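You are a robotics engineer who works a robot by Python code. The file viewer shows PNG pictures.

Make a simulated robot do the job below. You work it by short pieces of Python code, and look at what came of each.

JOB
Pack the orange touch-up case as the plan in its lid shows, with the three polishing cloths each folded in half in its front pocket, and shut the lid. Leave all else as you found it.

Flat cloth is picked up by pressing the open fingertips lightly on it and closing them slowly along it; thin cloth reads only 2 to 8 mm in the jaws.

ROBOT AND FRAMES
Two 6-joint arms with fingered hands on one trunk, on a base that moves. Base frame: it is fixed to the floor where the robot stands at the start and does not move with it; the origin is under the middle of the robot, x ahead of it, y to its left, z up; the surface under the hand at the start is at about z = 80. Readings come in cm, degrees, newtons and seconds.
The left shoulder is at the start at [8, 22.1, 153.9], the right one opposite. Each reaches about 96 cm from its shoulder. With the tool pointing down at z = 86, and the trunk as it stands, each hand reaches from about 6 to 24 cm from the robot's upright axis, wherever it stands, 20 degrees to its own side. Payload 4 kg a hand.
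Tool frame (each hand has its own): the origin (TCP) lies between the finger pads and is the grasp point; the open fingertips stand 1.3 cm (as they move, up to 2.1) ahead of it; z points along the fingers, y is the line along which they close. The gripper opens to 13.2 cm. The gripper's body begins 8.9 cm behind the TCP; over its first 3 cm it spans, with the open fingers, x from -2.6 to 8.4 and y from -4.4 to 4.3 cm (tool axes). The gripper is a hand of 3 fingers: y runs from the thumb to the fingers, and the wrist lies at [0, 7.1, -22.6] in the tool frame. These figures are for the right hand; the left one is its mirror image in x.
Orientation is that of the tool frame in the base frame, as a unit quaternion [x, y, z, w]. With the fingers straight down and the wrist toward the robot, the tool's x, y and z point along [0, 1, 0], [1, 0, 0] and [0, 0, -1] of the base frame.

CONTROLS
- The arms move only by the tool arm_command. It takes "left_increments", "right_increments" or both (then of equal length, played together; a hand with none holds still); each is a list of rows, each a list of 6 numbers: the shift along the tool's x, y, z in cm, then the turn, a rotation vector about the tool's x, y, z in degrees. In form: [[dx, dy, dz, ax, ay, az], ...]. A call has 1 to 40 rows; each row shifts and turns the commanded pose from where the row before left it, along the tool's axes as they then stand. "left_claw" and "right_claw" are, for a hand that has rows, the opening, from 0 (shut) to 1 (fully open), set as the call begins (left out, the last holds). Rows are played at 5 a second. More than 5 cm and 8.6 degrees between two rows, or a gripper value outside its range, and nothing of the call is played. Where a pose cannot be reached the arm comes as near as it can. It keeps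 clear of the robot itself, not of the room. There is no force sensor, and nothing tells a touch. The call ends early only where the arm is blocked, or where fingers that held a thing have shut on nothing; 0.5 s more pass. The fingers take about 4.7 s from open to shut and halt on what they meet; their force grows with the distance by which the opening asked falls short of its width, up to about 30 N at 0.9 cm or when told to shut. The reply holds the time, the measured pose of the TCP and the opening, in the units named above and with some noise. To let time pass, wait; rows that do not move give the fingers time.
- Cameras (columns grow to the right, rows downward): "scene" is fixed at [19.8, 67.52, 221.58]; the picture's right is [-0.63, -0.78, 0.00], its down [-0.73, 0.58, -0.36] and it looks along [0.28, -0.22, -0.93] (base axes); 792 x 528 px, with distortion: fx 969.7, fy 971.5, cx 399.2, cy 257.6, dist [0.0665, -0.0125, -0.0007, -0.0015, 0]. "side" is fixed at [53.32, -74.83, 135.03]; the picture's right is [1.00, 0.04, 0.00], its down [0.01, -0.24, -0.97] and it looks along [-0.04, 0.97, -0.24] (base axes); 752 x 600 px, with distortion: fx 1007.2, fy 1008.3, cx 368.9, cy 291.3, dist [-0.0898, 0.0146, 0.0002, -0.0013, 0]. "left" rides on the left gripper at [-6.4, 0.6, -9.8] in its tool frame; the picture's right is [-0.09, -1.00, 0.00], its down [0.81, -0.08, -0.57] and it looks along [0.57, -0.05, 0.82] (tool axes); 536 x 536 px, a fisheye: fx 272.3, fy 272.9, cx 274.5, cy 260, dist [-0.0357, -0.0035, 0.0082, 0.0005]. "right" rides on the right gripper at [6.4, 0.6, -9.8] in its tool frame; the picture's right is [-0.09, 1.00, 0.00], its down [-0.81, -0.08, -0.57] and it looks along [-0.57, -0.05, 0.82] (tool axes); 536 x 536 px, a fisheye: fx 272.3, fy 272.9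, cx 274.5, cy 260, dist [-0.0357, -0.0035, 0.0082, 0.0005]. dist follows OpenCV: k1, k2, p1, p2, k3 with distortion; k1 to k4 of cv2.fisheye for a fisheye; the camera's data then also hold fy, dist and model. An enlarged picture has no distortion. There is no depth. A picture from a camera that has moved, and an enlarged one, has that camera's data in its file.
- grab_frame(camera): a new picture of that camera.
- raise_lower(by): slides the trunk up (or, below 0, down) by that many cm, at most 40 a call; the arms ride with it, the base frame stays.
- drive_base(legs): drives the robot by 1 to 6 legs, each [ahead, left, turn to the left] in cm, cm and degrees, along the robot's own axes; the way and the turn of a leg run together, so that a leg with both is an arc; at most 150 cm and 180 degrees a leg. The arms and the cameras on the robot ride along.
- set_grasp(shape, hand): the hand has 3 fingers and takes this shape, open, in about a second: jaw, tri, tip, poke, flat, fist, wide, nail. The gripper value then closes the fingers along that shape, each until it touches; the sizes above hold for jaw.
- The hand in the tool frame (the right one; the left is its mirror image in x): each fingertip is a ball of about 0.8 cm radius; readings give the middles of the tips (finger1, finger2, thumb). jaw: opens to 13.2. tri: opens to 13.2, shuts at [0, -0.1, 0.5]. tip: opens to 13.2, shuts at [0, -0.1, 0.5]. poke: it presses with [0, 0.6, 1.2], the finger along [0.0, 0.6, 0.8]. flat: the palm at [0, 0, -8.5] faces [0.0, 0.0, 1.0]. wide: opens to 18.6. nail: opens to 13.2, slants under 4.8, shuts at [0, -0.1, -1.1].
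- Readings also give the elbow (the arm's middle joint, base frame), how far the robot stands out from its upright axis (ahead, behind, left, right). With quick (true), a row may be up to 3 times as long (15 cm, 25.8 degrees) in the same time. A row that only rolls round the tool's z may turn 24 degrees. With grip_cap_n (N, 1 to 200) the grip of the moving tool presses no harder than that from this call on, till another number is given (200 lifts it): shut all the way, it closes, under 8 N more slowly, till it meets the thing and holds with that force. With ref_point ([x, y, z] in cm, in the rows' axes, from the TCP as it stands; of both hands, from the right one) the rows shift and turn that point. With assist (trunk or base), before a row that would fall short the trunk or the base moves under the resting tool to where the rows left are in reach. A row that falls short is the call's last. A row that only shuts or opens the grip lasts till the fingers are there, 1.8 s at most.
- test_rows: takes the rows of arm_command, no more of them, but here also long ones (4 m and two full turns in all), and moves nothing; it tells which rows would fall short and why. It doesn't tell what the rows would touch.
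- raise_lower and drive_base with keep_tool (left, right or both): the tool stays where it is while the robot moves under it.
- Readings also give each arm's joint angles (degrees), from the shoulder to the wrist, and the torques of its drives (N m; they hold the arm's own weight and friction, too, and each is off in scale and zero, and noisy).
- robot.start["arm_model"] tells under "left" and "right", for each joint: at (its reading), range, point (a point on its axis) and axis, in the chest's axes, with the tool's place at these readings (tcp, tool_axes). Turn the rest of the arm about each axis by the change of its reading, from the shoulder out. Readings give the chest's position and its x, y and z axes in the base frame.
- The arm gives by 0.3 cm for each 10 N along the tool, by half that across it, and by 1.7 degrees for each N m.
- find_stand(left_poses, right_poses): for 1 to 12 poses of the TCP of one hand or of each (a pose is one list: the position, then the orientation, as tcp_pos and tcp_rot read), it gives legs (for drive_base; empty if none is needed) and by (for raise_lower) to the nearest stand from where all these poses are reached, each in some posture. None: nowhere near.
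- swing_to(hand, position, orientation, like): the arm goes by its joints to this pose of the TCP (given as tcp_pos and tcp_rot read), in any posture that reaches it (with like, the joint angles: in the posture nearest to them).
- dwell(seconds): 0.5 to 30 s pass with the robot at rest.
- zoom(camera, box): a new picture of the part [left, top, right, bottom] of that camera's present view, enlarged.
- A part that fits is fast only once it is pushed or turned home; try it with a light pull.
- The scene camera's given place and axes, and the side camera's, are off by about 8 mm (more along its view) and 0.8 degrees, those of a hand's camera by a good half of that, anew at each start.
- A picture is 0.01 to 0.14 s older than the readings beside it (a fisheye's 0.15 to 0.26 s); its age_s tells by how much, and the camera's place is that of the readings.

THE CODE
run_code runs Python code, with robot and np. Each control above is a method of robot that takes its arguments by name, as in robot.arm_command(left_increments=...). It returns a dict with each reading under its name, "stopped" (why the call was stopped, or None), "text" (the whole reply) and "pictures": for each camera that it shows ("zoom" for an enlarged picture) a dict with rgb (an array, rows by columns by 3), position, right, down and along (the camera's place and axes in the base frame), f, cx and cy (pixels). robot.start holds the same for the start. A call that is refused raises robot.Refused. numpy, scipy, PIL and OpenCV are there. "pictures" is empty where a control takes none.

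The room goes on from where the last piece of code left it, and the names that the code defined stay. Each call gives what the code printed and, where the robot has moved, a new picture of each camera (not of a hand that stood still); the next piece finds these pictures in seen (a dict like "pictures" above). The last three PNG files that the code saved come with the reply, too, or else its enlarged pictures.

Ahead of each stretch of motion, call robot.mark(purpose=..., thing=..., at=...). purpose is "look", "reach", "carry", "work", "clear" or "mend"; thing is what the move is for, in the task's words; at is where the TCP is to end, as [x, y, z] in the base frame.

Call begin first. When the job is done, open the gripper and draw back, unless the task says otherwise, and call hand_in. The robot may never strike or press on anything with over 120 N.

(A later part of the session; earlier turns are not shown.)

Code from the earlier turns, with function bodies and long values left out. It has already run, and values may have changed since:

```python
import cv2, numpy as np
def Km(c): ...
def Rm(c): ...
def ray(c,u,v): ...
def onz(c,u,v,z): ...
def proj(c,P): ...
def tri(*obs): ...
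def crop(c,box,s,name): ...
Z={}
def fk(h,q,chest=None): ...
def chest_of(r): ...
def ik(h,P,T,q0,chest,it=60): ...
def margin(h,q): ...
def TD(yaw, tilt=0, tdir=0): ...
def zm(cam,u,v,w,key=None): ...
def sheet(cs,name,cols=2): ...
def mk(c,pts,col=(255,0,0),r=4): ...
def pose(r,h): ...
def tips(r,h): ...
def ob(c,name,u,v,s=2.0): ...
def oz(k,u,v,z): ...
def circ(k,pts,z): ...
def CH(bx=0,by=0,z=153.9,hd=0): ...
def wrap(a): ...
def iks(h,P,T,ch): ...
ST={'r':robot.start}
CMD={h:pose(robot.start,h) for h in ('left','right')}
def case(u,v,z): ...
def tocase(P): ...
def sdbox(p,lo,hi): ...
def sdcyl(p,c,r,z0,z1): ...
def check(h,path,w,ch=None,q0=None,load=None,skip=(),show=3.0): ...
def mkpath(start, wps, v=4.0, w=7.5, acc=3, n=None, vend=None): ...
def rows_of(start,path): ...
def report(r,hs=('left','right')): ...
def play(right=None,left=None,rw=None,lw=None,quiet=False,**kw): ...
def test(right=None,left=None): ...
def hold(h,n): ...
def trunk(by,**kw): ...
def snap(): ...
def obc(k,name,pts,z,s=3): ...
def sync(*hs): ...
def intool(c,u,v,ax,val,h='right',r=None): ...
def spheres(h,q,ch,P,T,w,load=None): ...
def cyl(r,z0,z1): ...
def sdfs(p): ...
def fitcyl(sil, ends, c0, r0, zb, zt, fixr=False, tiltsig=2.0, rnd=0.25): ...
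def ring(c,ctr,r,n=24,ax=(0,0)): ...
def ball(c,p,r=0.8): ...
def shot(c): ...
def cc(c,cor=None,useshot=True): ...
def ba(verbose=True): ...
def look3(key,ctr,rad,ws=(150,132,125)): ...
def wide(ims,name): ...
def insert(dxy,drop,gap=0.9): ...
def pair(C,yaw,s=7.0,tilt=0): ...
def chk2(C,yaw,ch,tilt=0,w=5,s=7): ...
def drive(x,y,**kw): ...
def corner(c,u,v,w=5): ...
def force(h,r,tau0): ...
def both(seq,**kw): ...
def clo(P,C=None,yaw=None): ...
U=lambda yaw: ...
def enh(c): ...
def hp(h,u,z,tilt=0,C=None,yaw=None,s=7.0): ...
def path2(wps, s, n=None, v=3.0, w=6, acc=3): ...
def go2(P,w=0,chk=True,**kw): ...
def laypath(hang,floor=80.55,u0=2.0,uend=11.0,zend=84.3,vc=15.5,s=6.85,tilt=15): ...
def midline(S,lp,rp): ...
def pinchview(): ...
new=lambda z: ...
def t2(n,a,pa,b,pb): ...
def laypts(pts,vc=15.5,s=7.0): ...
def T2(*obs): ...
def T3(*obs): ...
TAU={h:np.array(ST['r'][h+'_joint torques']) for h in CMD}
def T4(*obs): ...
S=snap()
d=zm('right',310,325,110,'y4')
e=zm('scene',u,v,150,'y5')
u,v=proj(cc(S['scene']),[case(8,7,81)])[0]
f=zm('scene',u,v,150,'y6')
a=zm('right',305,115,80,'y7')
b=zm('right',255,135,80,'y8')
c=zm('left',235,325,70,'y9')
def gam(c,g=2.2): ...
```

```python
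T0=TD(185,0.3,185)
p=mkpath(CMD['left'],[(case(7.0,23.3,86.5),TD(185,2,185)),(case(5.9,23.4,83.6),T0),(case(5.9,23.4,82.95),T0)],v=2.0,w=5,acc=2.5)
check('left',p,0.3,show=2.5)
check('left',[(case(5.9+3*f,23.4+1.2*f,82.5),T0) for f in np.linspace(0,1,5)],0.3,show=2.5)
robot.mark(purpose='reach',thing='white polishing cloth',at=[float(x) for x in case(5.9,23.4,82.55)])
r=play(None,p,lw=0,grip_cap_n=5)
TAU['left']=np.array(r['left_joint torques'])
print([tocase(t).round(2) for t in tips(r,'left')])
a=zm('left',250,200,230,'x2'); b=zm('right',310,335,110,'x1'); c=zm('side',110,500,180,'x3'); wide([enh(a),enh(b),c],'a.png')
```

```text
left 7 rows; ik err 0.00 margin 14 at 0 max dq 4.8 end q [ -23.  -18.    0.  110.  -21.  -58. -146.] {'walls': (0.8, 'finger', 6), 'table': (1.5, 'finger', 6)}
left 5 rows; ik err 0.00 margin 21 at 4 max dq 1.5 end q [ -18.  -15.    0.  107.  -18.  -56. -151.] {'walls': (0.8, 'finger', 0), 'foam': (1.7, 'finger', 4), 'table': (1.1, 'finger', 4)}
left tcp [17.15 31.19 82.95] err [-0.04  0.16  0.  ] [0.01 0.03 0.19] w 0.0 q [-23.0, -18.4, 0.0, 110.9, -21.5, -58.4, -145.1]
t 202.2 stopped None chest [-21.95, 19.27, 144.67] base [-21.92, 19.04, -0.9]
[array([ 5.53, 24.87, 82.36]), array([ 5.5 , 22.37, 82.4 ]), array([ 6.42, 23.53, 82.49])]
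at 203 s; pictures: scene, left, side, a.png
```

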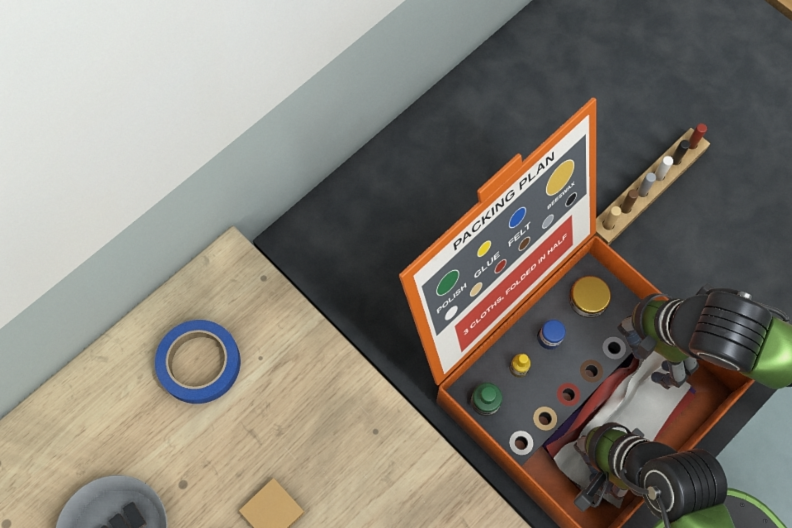

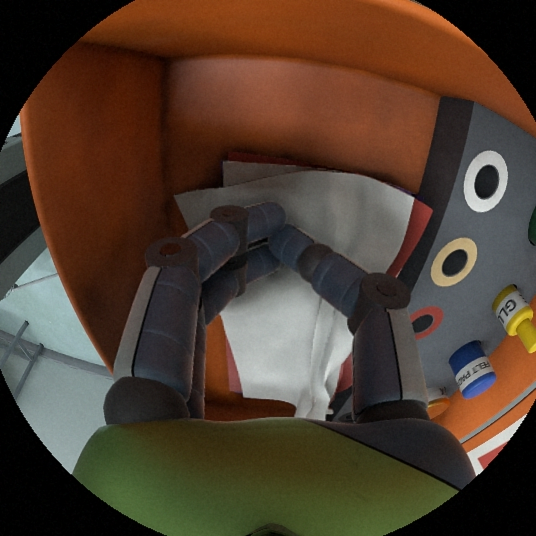

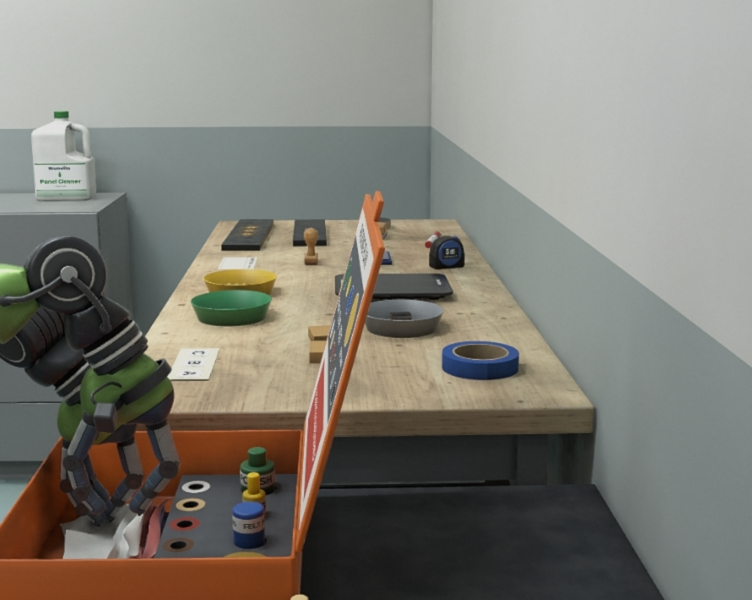

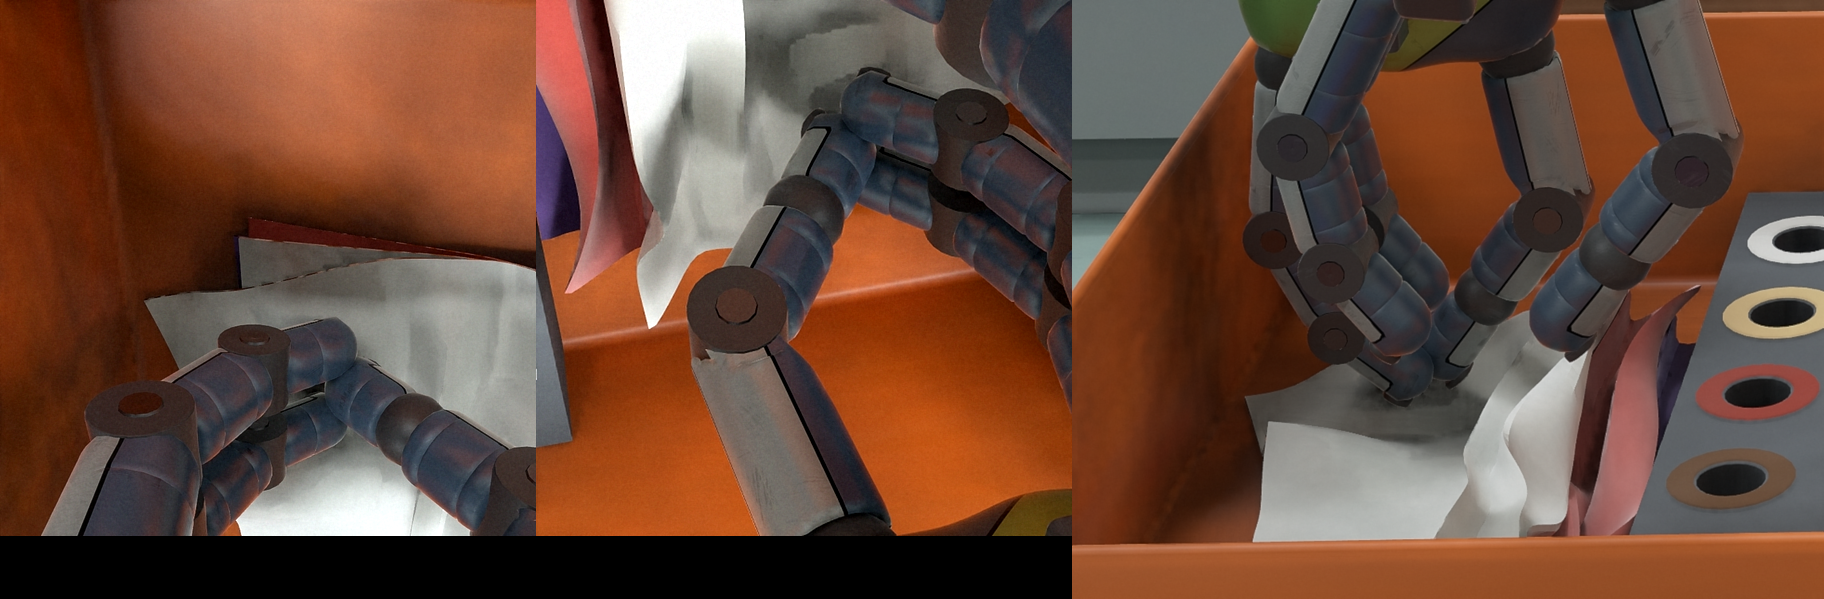

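```python
robot.mark(purpose='work',thing='white polishing cloth',at=[float(x) for x in case(8.7,24.7,82.6)])
p=[(case(5.9,23.4,82.72),T0),(case(5.9,23.4,82.58),T0)]+[(case(5.9+2.8*f,23.4+1.3*f,82.58),T0) for f in (0.1,0.25,0.4,0.5)]
r=play(None,p)
print(force('left',r,TAU['left'])[0].round(1),[tocase(t).round(2) for t in tips(r,'left')])
a=zm('left',230,200,230,'x2'); b=zm('right',310,335,110,'x1'); c=zm('side',110,500,180,'x3'); wide([enh(a),enh(b),c],'a.png')
```

```text
left tcp [18.44 31.97 82.55] err [-0.09  0.18 -0.03] [0.01 0.02 0.11] w 0.0 q [-20.4, -17.0, 0.0, 109.1, -19.9, -57.1, -147.9]
t 204.3 stopped None chest [-21.96, 19.26, 144.67] base [-21.92, 19.04, -0.9]
[-1.  -1.6 -0.6] [array([ 6.92, 25.37, 82.08]), array([ 6.91, 23.09, 82.05]), array([ 7.72, 24.2 , 82.14])]
at 204 s; pictures: scene, left, side, a.png
```

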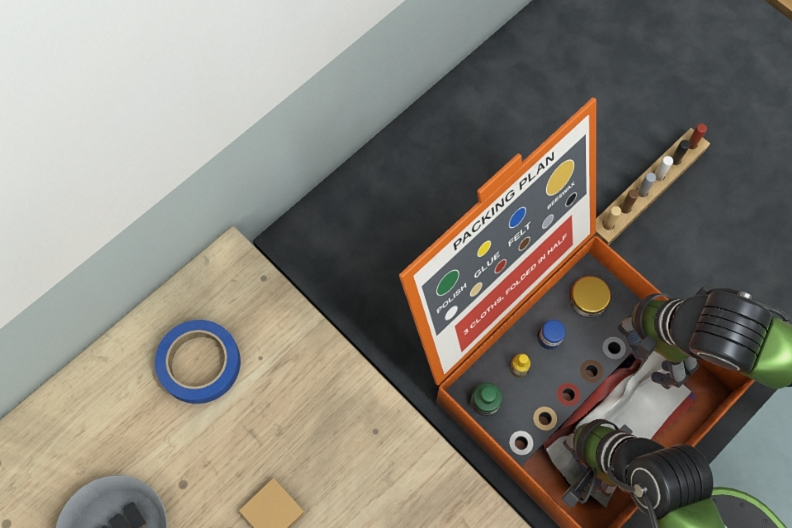

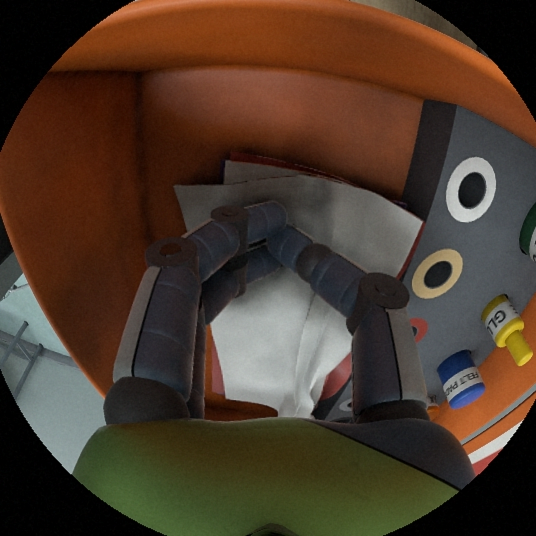

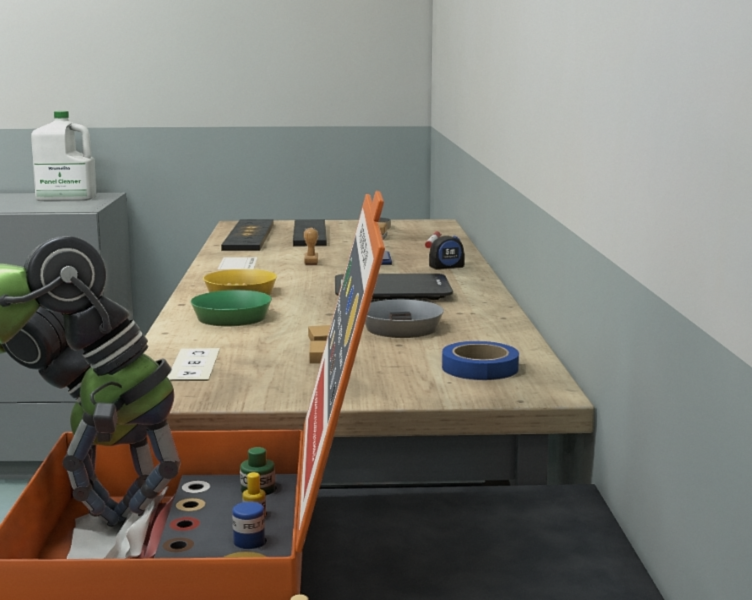

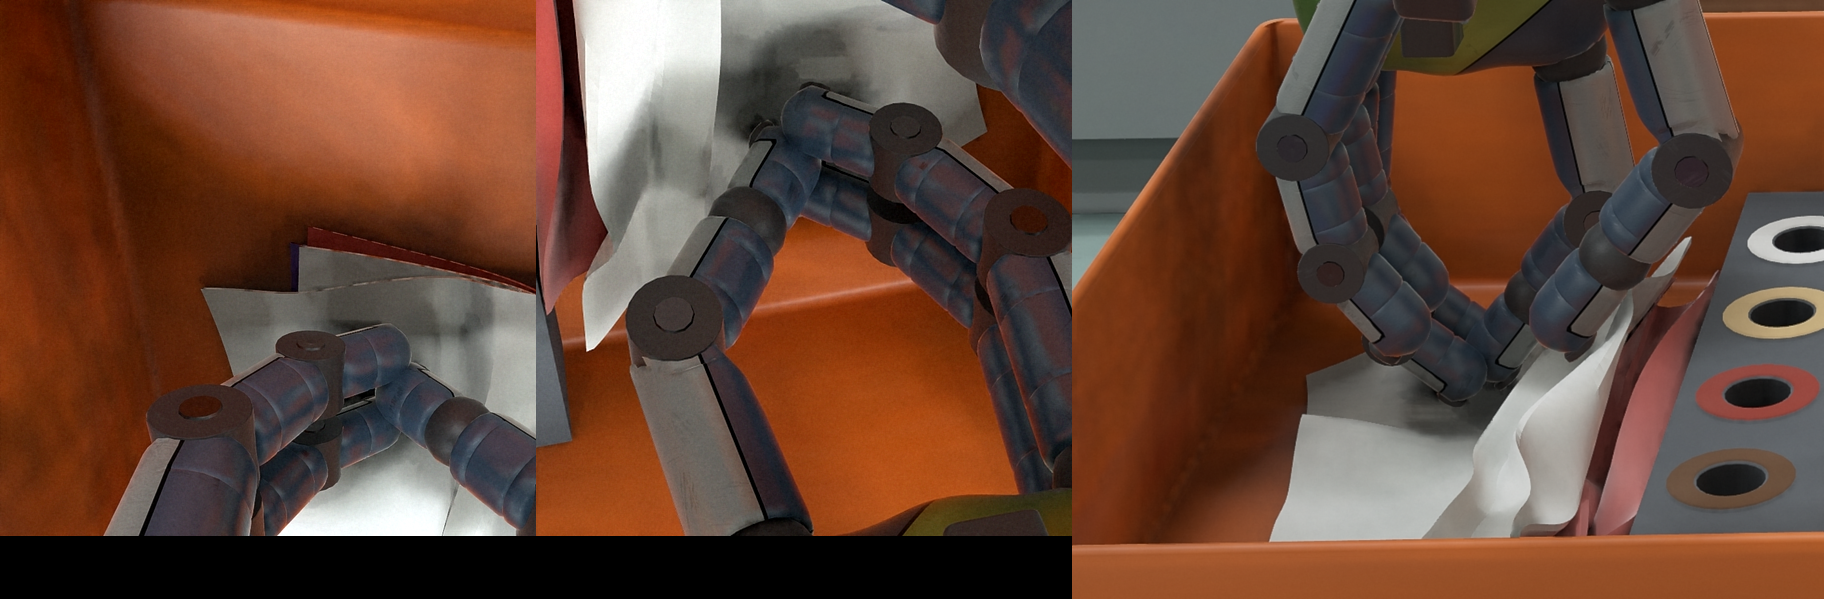

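```python
S=snap()
print('top'); T3(('x2',203,288),('x3',1308-1072,374))
for n,u,v,z in [('low',299,246,81.15),('red',311,227,80.8),('purple',292,244,80.65)]: print(n,tocase(oz('x2',u,v,z)).round(2))
print('fold tip'); T3(('x1',588-536,351),('x3',1688-1072,237))
a=zm('right',290,170,200,'x4'); b=zm('left',370,220,150,'x5'); u,v=proj(cc(S['scene']),[case(8,16,81)])[0]
e=zm('scene',u,v,240,'y5'); wide([enh(a),enh(b),enh(e)],'a.png')
```

```text
top
[ 1.69 26.16 80.4 ] [0.08, 0.08]
low [ 4.6  27.75 81.15]
red [ 4.85 28.14 80.8 ]
purple [ 4.34 27.65 80.65]
fold tip
[12.83 26.72 84.38] [0.01, 0.01]
at 204 s; pictures: a.png
```

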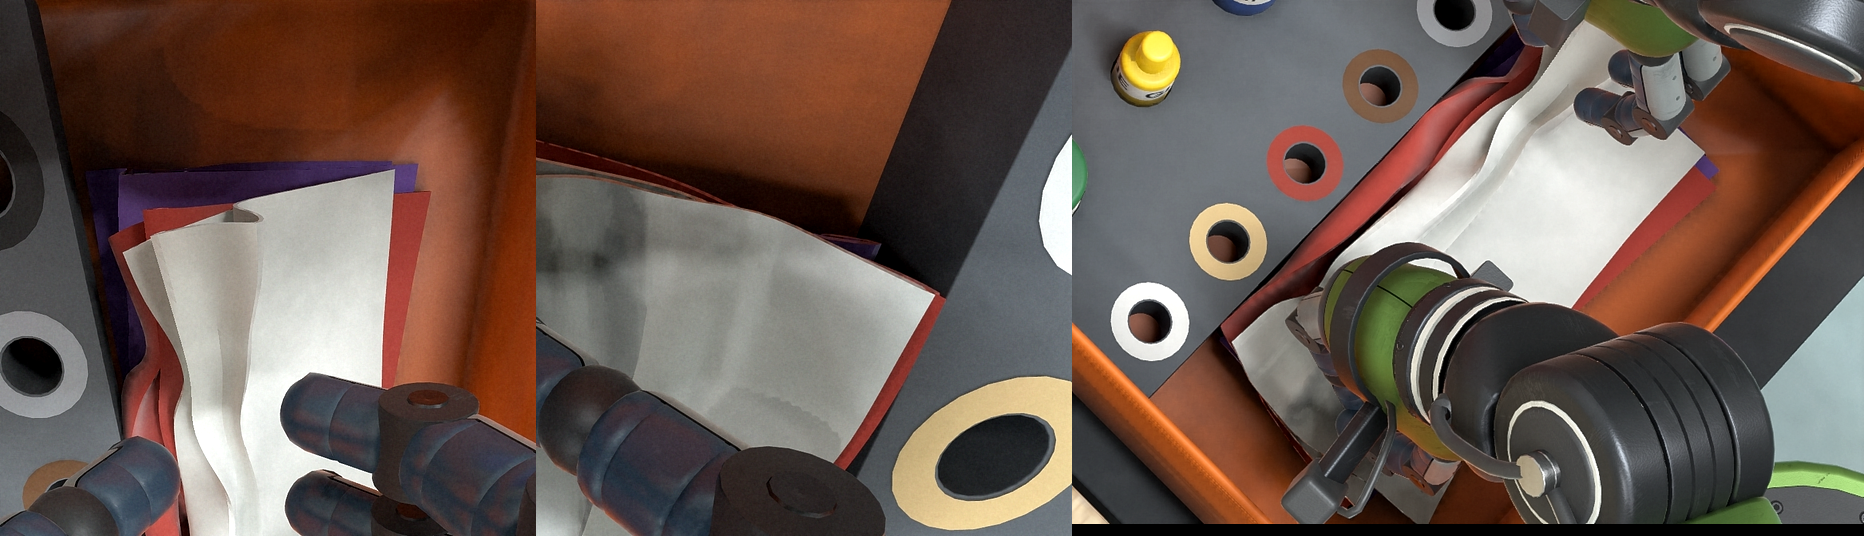

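```python
robot.mark(purpose='mend',thing='polishing cloths',at=[float(x) for x in case(6.35,23.5,82.58)])
p=[(case(7.3-0.95*f,24.05-0.55*f,82.58),T0) for f in (0.2,0.55,0.85,1.0)]+[(case(6.35,23.5,z),T0) for z in (82.9,83.8)]
r=play(None,p)
a=zm('left',230,200,230,'x2'); c=zm('side',110,500,180,'x3'); wide([enh(a),c],'a.png')
```

```text
left tcp [17.58 31.28 83.79] err [-0.05  0.12 -0.01] [0.01 0.03 0.19] w 0.0 q [-22.4, -17.9, 0.0, 111.9, -20.8, -59.6, -146.4]
t 206.0 stopped None chest [-21.96, 19.27, 144.67] base [-21.92, 19.04, -0.9]
at 206 s; pictures: scene, left, side, a.png
```

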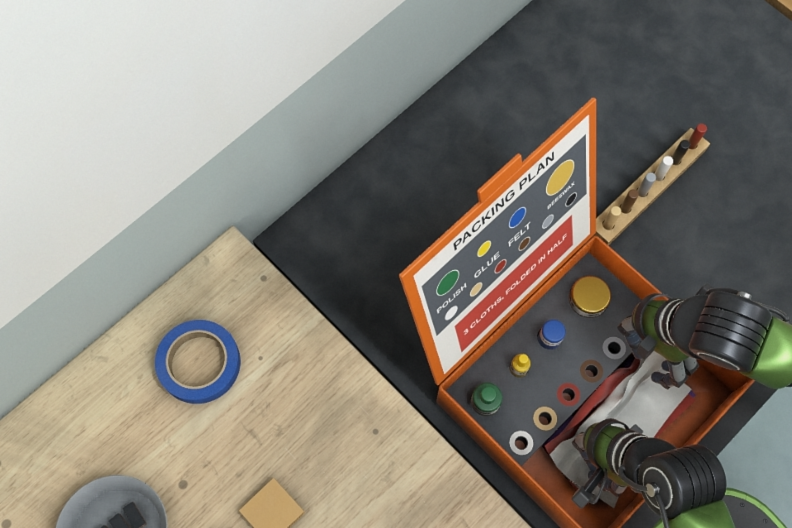

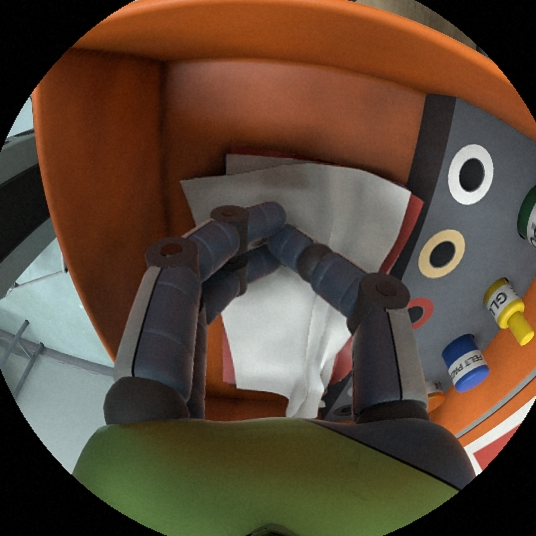

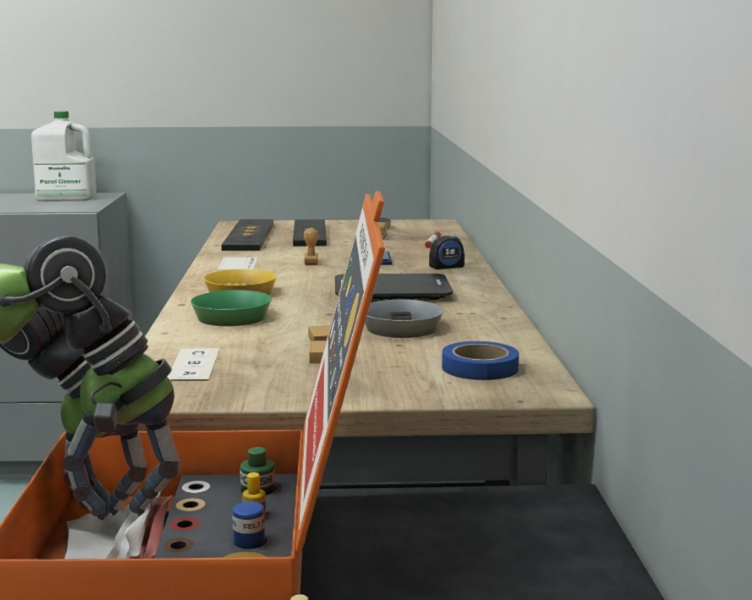

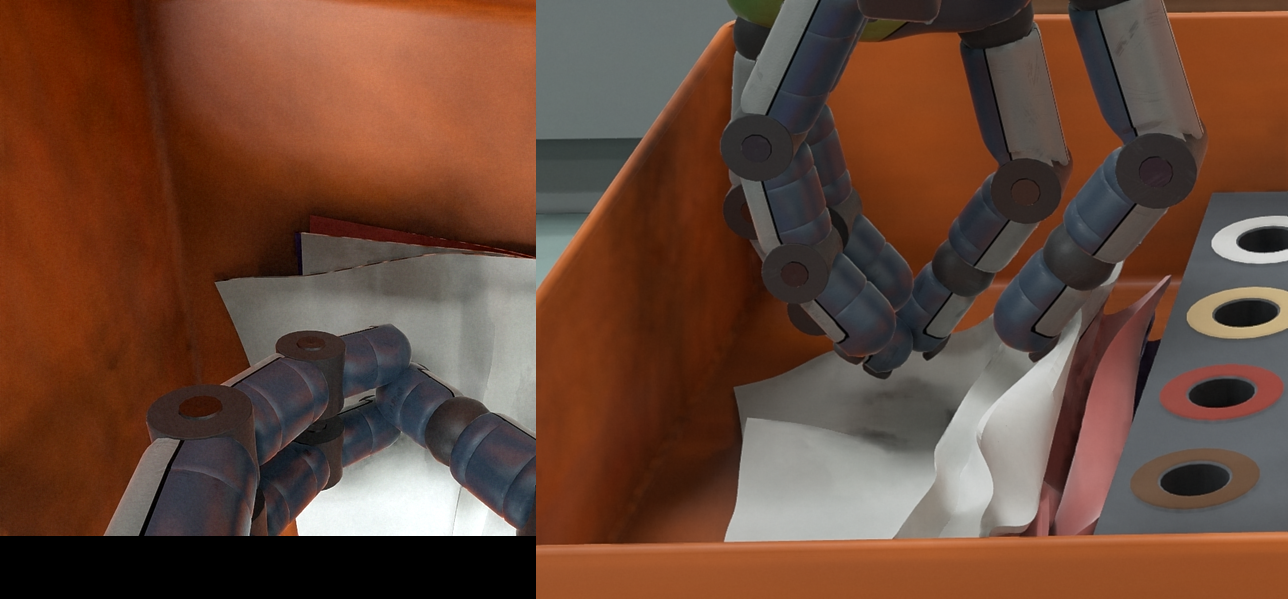

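```python
pc=T3(('x2',215,281),('x3',734-536,386))
for n,u,v,z in [('low',302,233,81.15),('red',312,215,80.8),('purple',295,232,80.65),('edge',249,366,80.6),('ledge',303,275,81.0)]: print(n,tocase(oz('x2',u,v,z)).round(2))
w=4.6; ty=w/2+0.85
Tt=TD(185,-2,185)
def thumbpose(u,v,zc,T=Tt): return (case(u,v,zc)-T@np.array([0,-ty,0.4]),T)
u0,v0=1.3,24.6
p=mkpath(CMD['left'],[(case(5.6,23.8,89.5),T0),(case(2.5,24.3,92),Tt),(case(-1.2,24.6,90.5),Tt),thumbpose(u0+.2,v0,87),thumbpose(u0,v0,82.3)],v=2.6,w=5,acc=2.5)
print(np.array([tocase(x[0]) for x in p]).round(1))
check('left',p[:5],0.3,show=2.5);check('left',p[3:],w,show=2.5)
check('left',[thumbpose(u0+1.6*f,v0+1.1*f,81.3) for f in np.linspace(0,1,4)],w,show=2.5)
```

```text
[ 0.75 25.37 80.44] [0.05, 0.05]
low [ 3.56 27.16 81.15]
red [ 3.79 27.57 80.8 ]
purple [ 3.29 27.05 80.65]
edge [ 1.64 22.64 80.6 ]
ledge [ 3.55 25.98 81.  ]
[[ 6.3 23.5 84.3]
 [ 6.3 23.6 85.8]
 [ 5.9 23.7 88.4]
 [ 4.9 24.  90.7]
 [ 2.7 24.3 92. ]
 [ 0.2 24.5 91.5]
 [-1.4 24.6 89.7]
 [-1.7 24.6 87.2]
 [-1.8 24.6 84.6]
 [-1.9 24.6 83.1]
 [-1.9 24.6 82.6]]
left 5 rows; ik err 0.01 margin 18 at 4 max dq 4.9 end q [ -25.  -24.    0.  129.  -22.  -69. -147.] {'walls': (1.2, 'finger', 0)}
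left 8 rows; ik err 0.01 margin 16 at 2 max dq 4.6 end q [ -32.  -30.    0.  117.  -30.  -56. -132.] {'walls': (0.4, 'finger', 6), 'table': (1.2, 'finger', 7)}
left 4 rows; ik err 0.00 margin 32 at 0 max dq 2.1 end q [ -27.  -29.    0.  115.  -27.  -52. -137.] {'walls': (0.4, 'finger', 0), 'table': (0.1, 'finger', 3)}
at 206 s; pictures: none, as the robot has not moved
```

```python
Tt=TD(185,3,185)
def thumbpose(u,v,zc,T=Tt): return (case(u,v,zc)-T@np.array([0,-ty,0.4]),T)
p=mkpath(CMD['left'],[(case(7.0,23.8,88.5),TD(185,2,185)),(case(5.0,24.2,92),Tt),(case(-0.6,24.6,91.5),Tt),thumbpose(u0+.3,v0,87.5),thumbpose(u0+.05,v0,82.2)],v=2.6,w=5,acc=2.5)
print(np.array([tocase(x[0]) for x in p]).round(1))
ok=True
for i in range(len(p)):
    ww=min(w,0.56*(i+1)); pp,rr,nn=spheres('left',ST['r']['left_joint angles'],chest_of(ST['r']),p[i][0],p[i][1],ww)
    m=np.array([n in('finger','palm','cam','box') for n in nn]); d=(sdfs(pp)['walls']-rr)[m]; print(i,round(ww,1),d.min().round(2),end=' | ')
check('left',[thumbpose(u0+1.6*f,v0+1.1*f,81.3) for f in np.linspace(0,1,4)],w,show=2.5)
```

```text
[[ 6.5 23.5 84.3]
 [ 6.8 23.6 85.7]
 [ 7.  23.8 88.1]
 [ 6.4 24.  90.5]
 [ 4.7 24.2 92. ]
 [ 2.3 24.4 91.9]
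 [-0.2 24.6 91.6]
 [-1.3 24.6 89.6]
 [-1.6 24.6 87.2]
 [-1.7 24.6 84.7]
 [-1.8 24.6 83.3]
 [-1.8 24.6 82.8]]
0 0.6 1.29 | 1 1.1 1.55 | 2 1.7 2.81 | 3 2.2 3.19 | 4 2.8 2.56 | 5 3.4 1.42 | 6 3.9 2.24 | 7 4.5 0.88 | 8 4.6 0.65 | 9 4.6 0.51 | 10 4.6 0.47 | 11 4.6 0.47 | left 4 rows; ik err 0.01 margin 28 at 3 max dq 1.9 end q [ -24.  -26.    0.  115.  -21.  -57. -144.] {'walls': (0.4, 'finger', 0), 'table': (0.3, 'finger', 0)}
at 206 s; pictures: none, as the robot has not moved
```

```python
robot.mark(purpose='mend',thing='white polishing cloth',at=[float(x) for x in p[-1][0]])
r=play(None,p,lw=w,grip_cap_n=10)
TAU['left']=np.array(r['left_joint torques'])
print([tocase(t).round(2) for t in tips(r,'left')])
a=zm('left',350,220,200,'x2'); c=zm('side',90,500,180,'x3'); b=zm('right',345,320,90,'x1'); wide([enh(a),enh(b),c],'a.png')
```

```text
left tcp [ 9.43 31.69 82.71] err [-0.01  0.14 -0.05] [-0.18 -0.09  0.2 ] w 4.49 q [-29.1, -28.0, 0.0, 117.4, -23.6, -60.0, -138.1]
t 209.6 stopped None chest [-21.99, 19.28, 144.67] base [-21.92, 19.04, -0.9]
[array([-4.98, 25.95, 82.31]), array([-4.89, 23.56, 82.29]), array([ 1.41, 24.73, 82.04])]
at 210 s; pictures: scene, left, side, a.png
```

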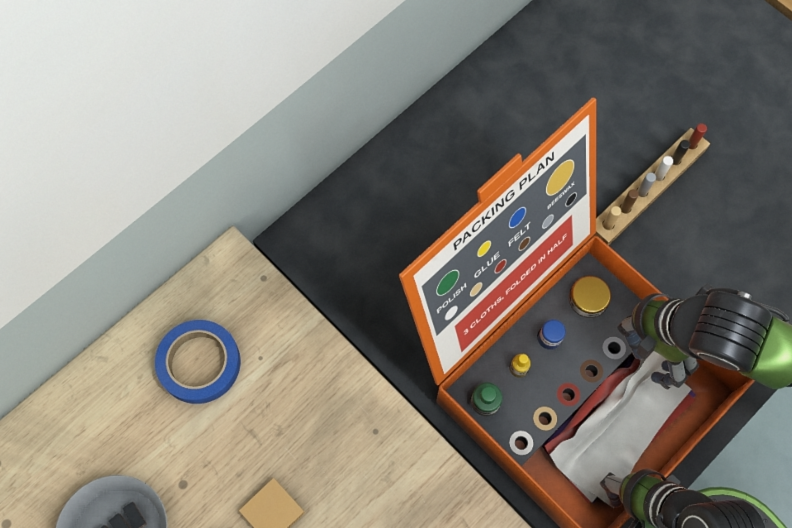

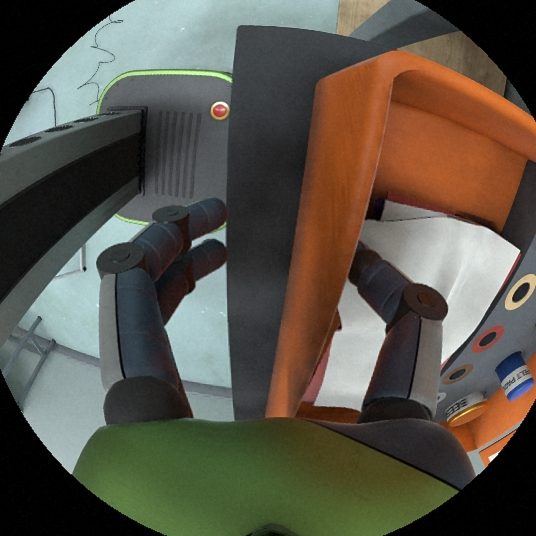

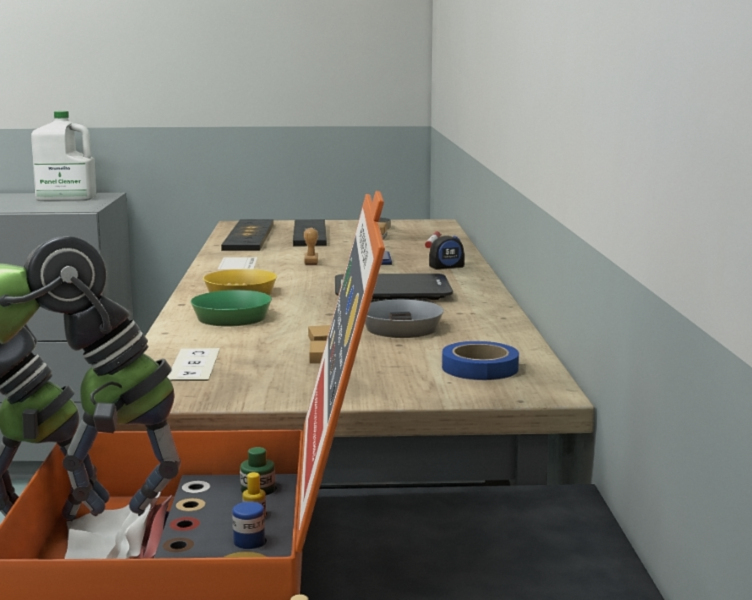

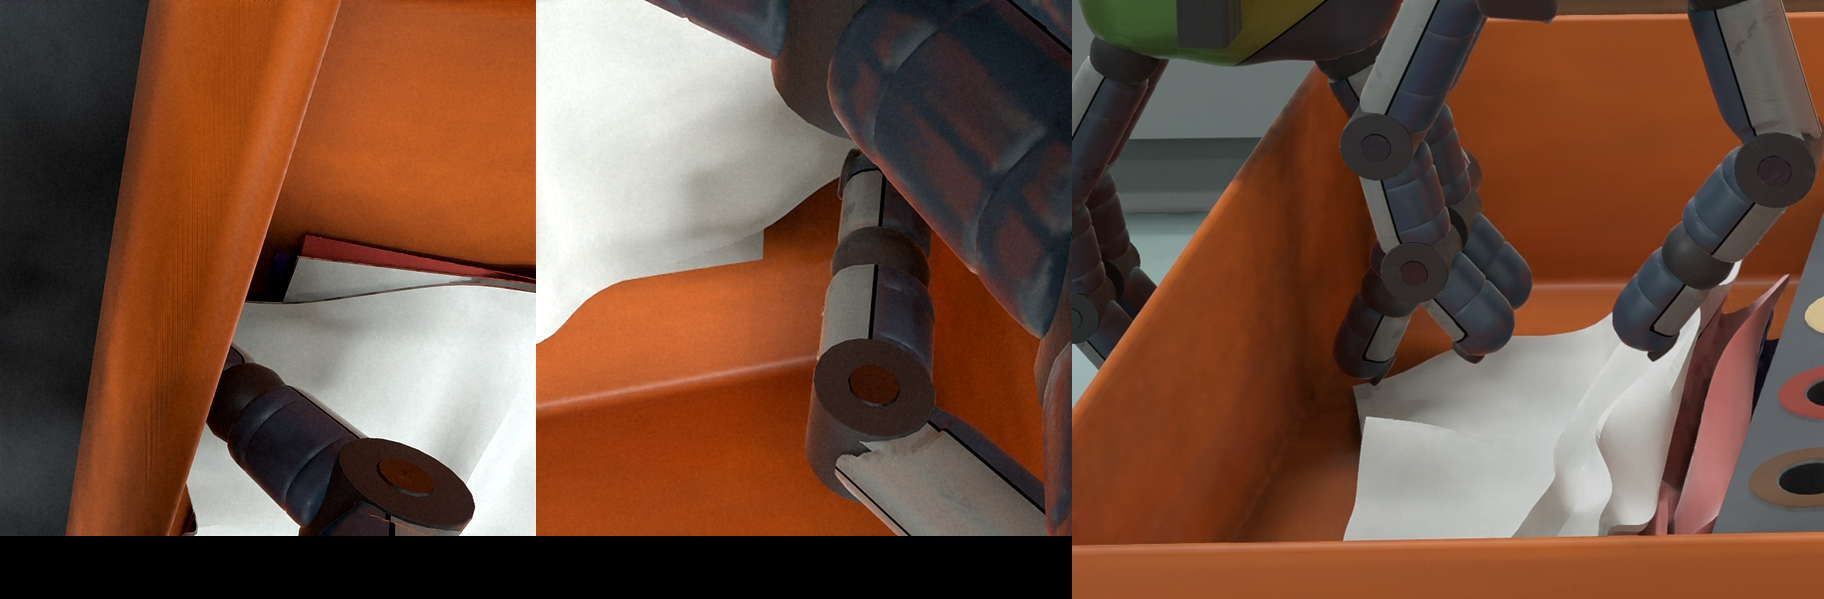

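```python
p=[thumbpose(u0,v0,81.8),thumbpose(u0,v0,81.5),thumbpose(u0,v0,81.38)]+[thumbpose(u0+1.2*f,v0+1.2*f,81.38) for f in (0.12,0.35,0.62,0.87,1.0)]
robot.mark(purpose='mend',thing='white polishing cloth',at=[float(x) for x in p[-1][0]])
r=play(None,p)
print(force('left',r,TAU['left'])[0].round(1),[tocase(t).round(2) for t in tips(r,'left')])
a=zm('left',370,220,200,'x2'); c=zm('side',90,500,180,'x3'); b=zm('right',345,320,90,'x1'); wide([enh(a),enh(b),c],'a.png')
```

```text
left tcp [10.47 32.99 82.05] err [-0.01  0.14  0.11] [-0.18 -0.25  0.2 ] w 4.59 q [-24.5, -27.5, 0.0, 116.0, -21.5, -57.1, -142.5]
t 211.5 stopped None chest [-22.02, 19.26, 144.67] base [-21.92, 19.04, -0.9]
[-1.2 -2.1  5.3] [array([-3.83, 27.15, 81.64]), array([-3.74, 24.76, 81.62]), array([ 2.55, 25.91, 81.56])]
at 212 s; pictures: scene, left, side, a.png
```

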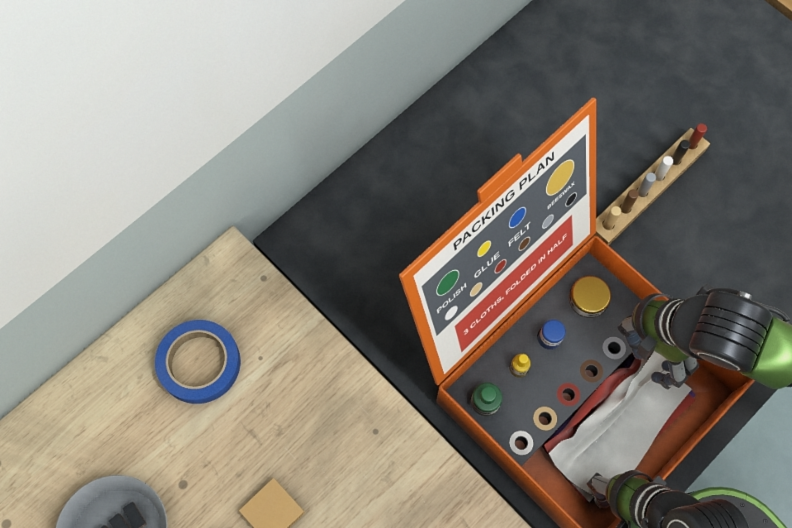

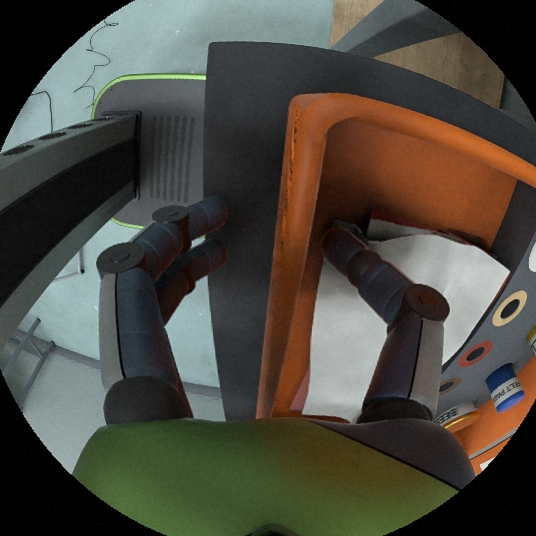

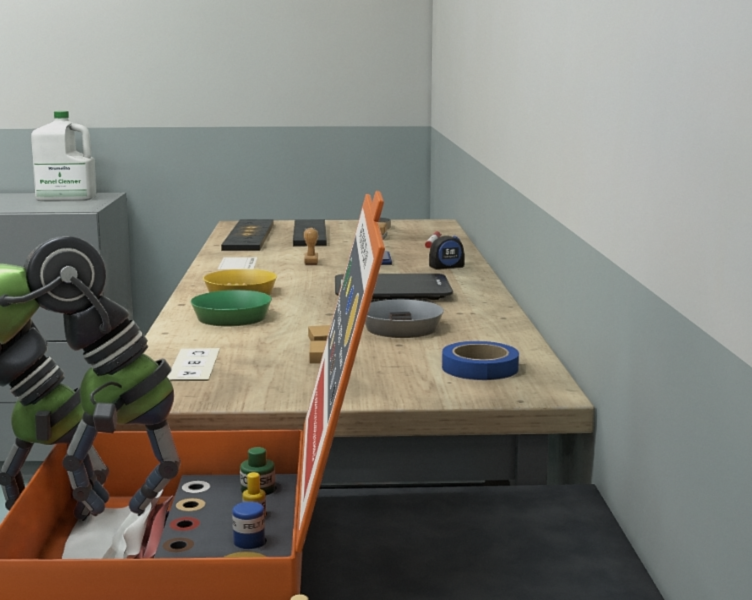

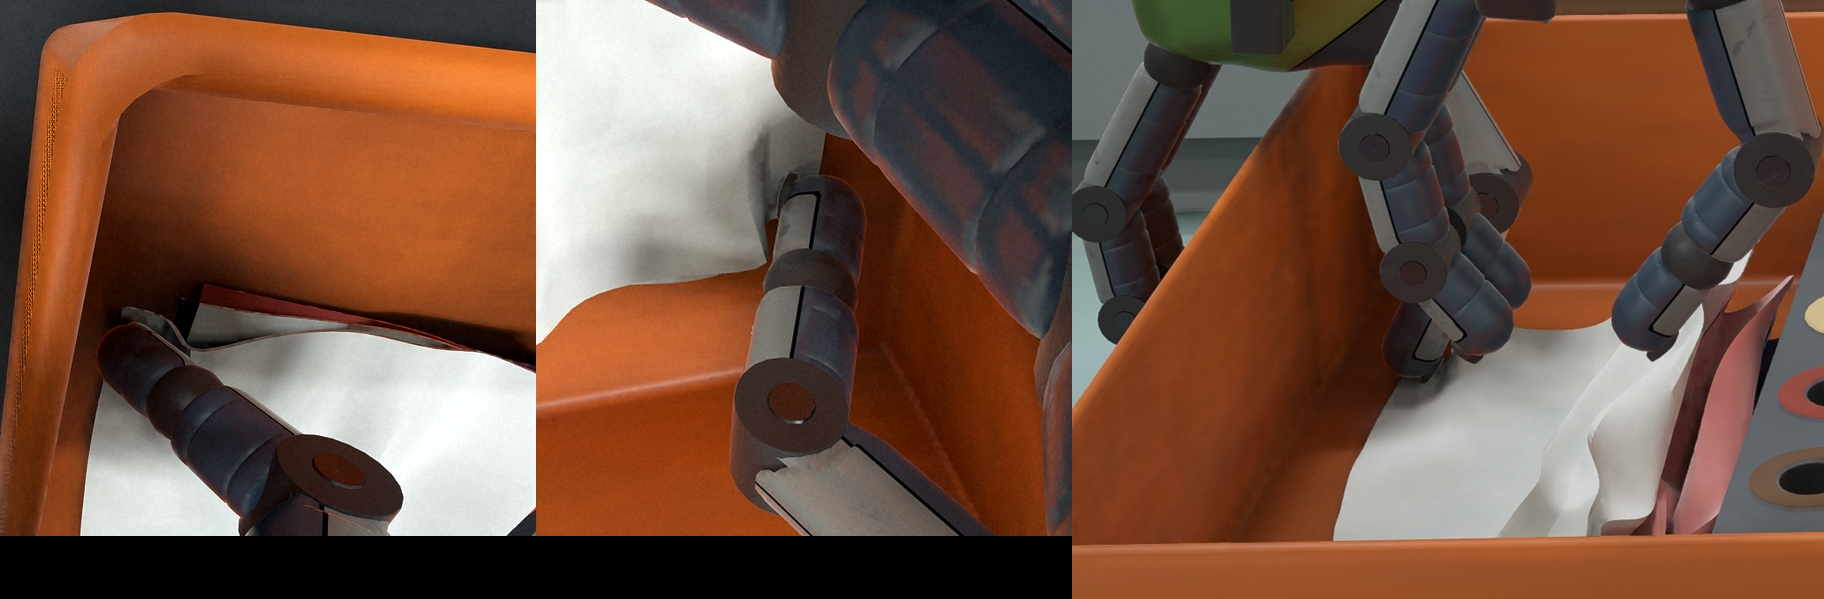

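```python
S=snap()
for n,u,v,z in [('top',124,308,80.6),('low',196,305,81.15),('red',204,283,80.8),('purple',183,298,80.65),('ruck',190,350,81.8)]: print(n,tocase(oz('x2',u,v,z)).round(2))
a=zm('left',345,235,80,'x4'); u,v=proj(cc(S['scene']),[case(7,17,81)])[0]
e=zm('scene',u,v,240,'y5'); wide([enh(a),enh(e)],'a.png')
```

```text
top [ 2.16 26.97 80.6 ]
low [ 3.75 27.5  81.15]
red [ 3.9  27.95 80.8 ]
purple [ 3.56 27.44 80.65]
ruck [ 3.71 26.59 81.8 ]
at 212 s; pictures: a.png
```

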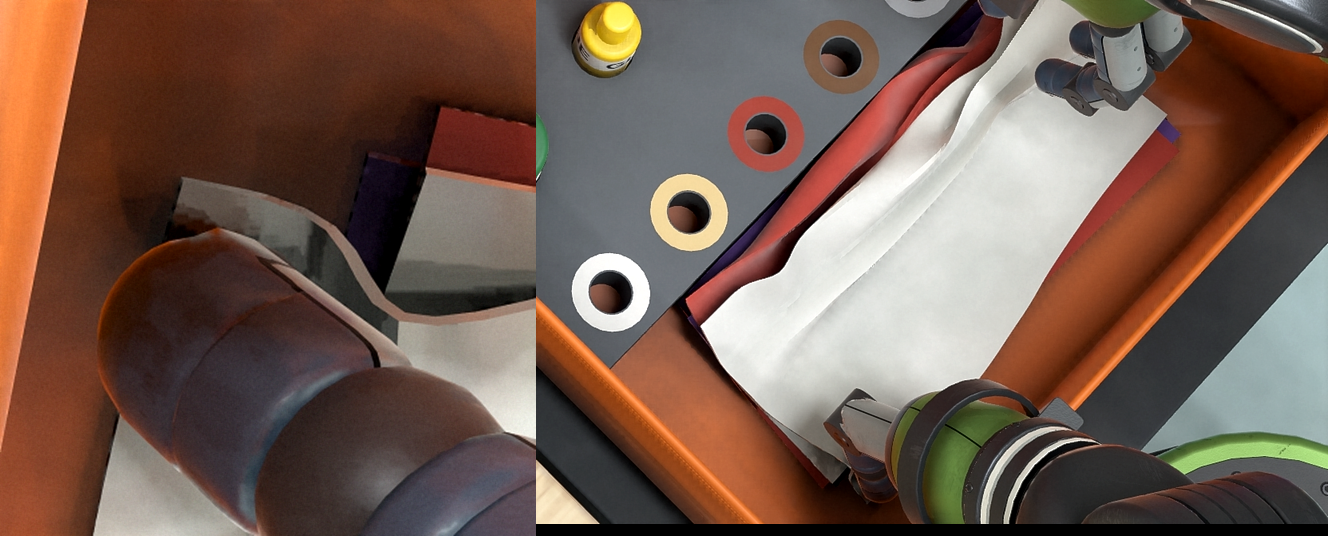

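```python
p=[thumbpose(u0+1.35,v0+1.3,81.45),thumbpose(u0+1.6,v0+1.4,82.0),thumbpose(u0+2.0,v0+1.4,82.6),thumbpose(u0+2.4,v0+1.4,83.2),thumbpose(u0+2.5,v0+1.3,84.6),thumbpose(u0+2.5,v0+1.1,87),thumbpose(u0+2.5,v0+.9,89.3),thumbpose(u0+2.7,v0+.7,90.9),thumbpose(u0+2.9,v0+.6,91.5)]
check('left',p,w,show=2.5)
robot.mark(purpose='clear',thing='white polishing cloth',at=[float(x) for x in p[-1][0]])
r=play(None,p)
a=zm('left',330,200,200,'x2'); c=zm('side',90,500,180,'x3'); b=zm('right',325,320,110,'x1'); wide([enh(a),enh(b),c],'a.png')
```

```text
left 9 rows; ik err 0.01 margin 17 at 8 max dq 4.0 end q [ -23.  -24.    0.  130.  -18.  -74. -151.] {'walls': (1.1, 'finger', 4), 'table': (0.5, 'finger', 0)}
left tcp [12.22 32.59 92.02] err [-0.    0.19 -0.04] [-0.27 -0.01  0.2 ] w 4.62 q [-23.4, -24.3, 0.0, 130.7, -18.0, -73.9, -150.3]
t 213.8 stopped None chest [-21.97, 19.27, 144.67] base [-21.92, 19.04, -0.9]
at 214 s; pictures: scene, left, side, a.png
```

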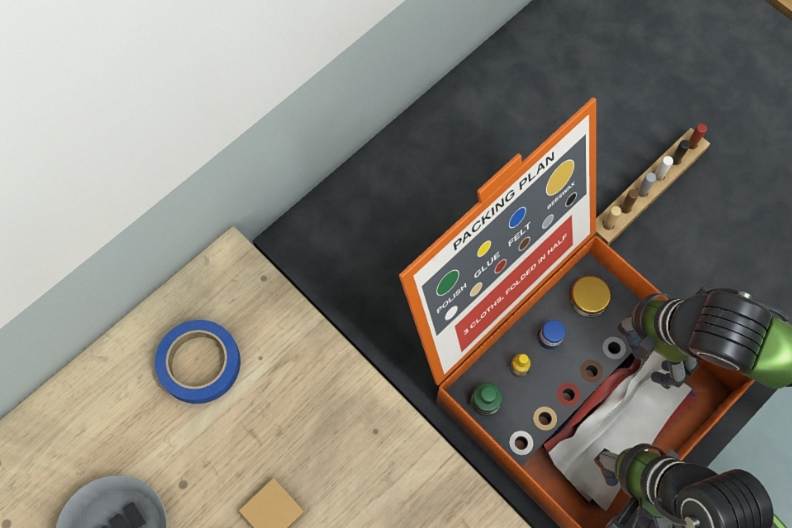

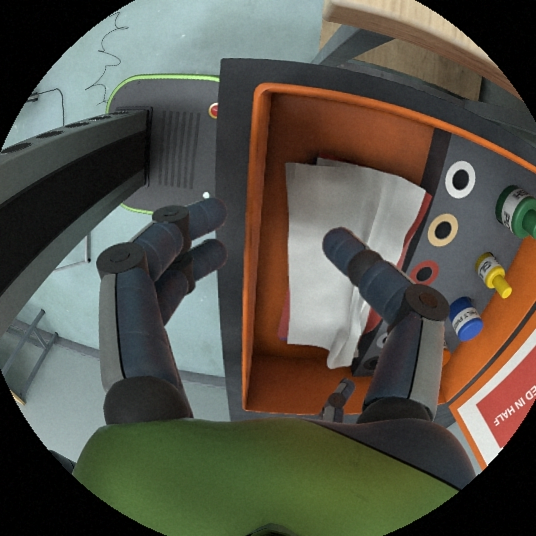

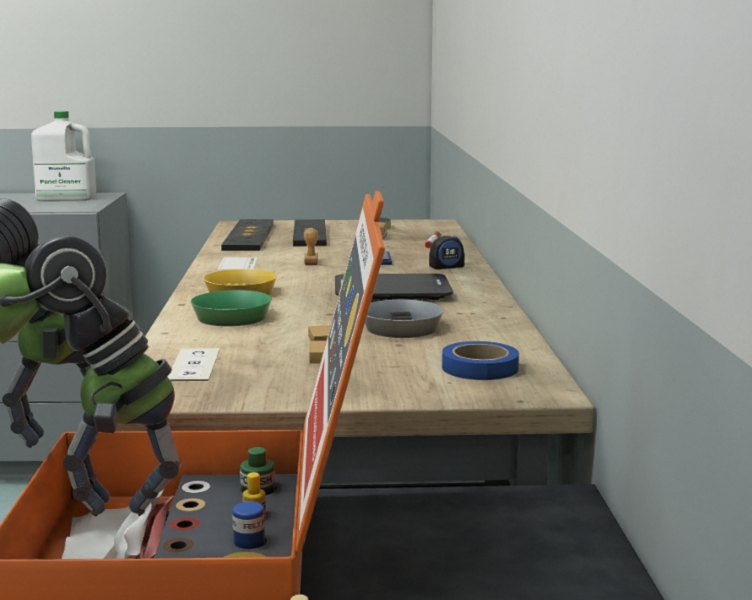

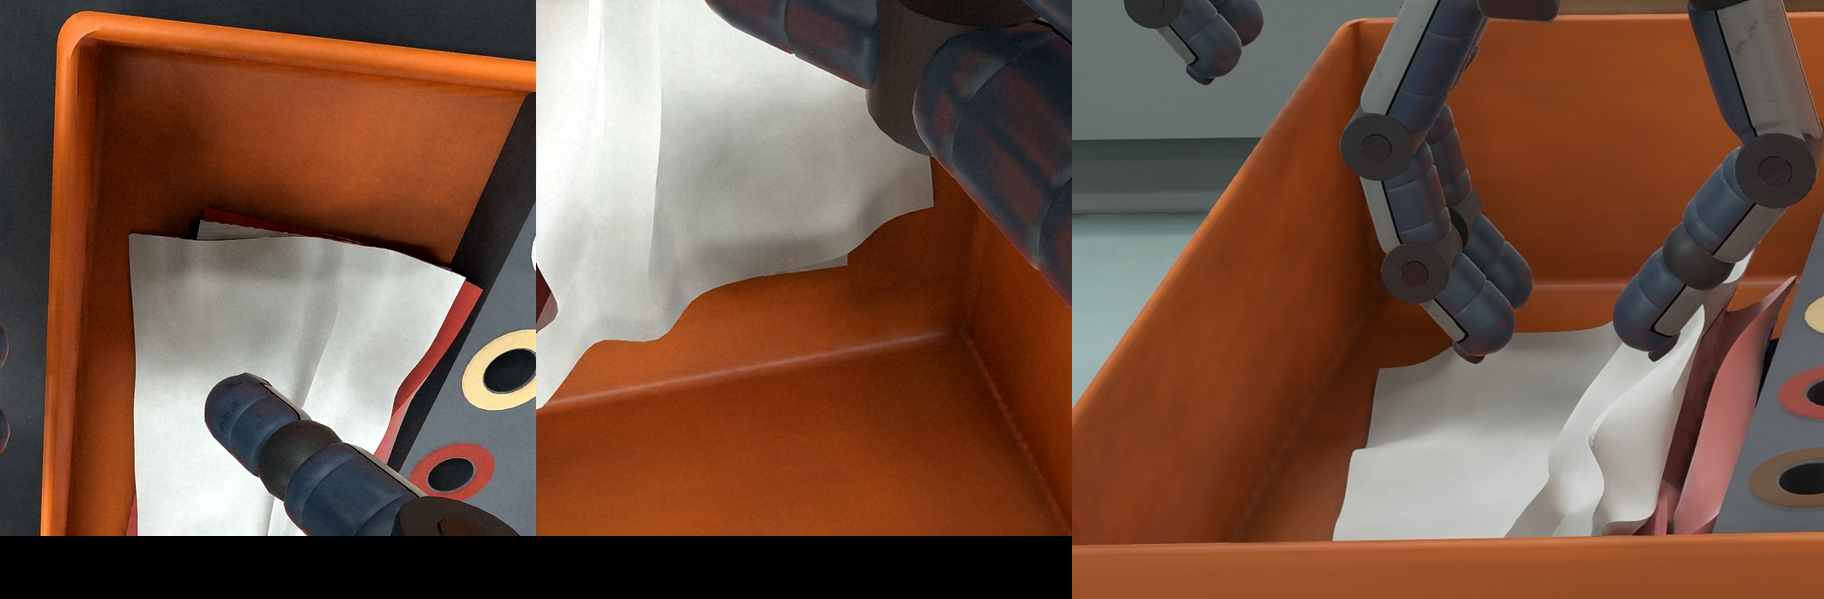

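```python
print('top');T3(('x2',129,233),('x1',933-536,207),('x3',1378-1072,368))
print('low');T3(('x2',199,220),('x1',847-536,265))
print('red',tocase(oz('x2',205,208,80.9)).round(2))
print('fold',tocase(oz('x2',466,278,84)).round(2),tocase(oz('x2',483,290,83.5)).round(2))
a=zm('right',290,170,200,'x4'); b=zm('left',320,335,90,'x5'); wide([enh(a),enh(b)],'a.png')
```

```text
top
[ 1.21 26.44 80.45] [0.06, 0.02, 0.04]
low
[ 3.73 27.34 81.09] [0.03, 0.03]
red [ 3.93 27.74 80.9 ]
fold [12.44 27.08 84.  ] [13.49 26.61 83.5 ]
at 214 s; pictures: a.png
```

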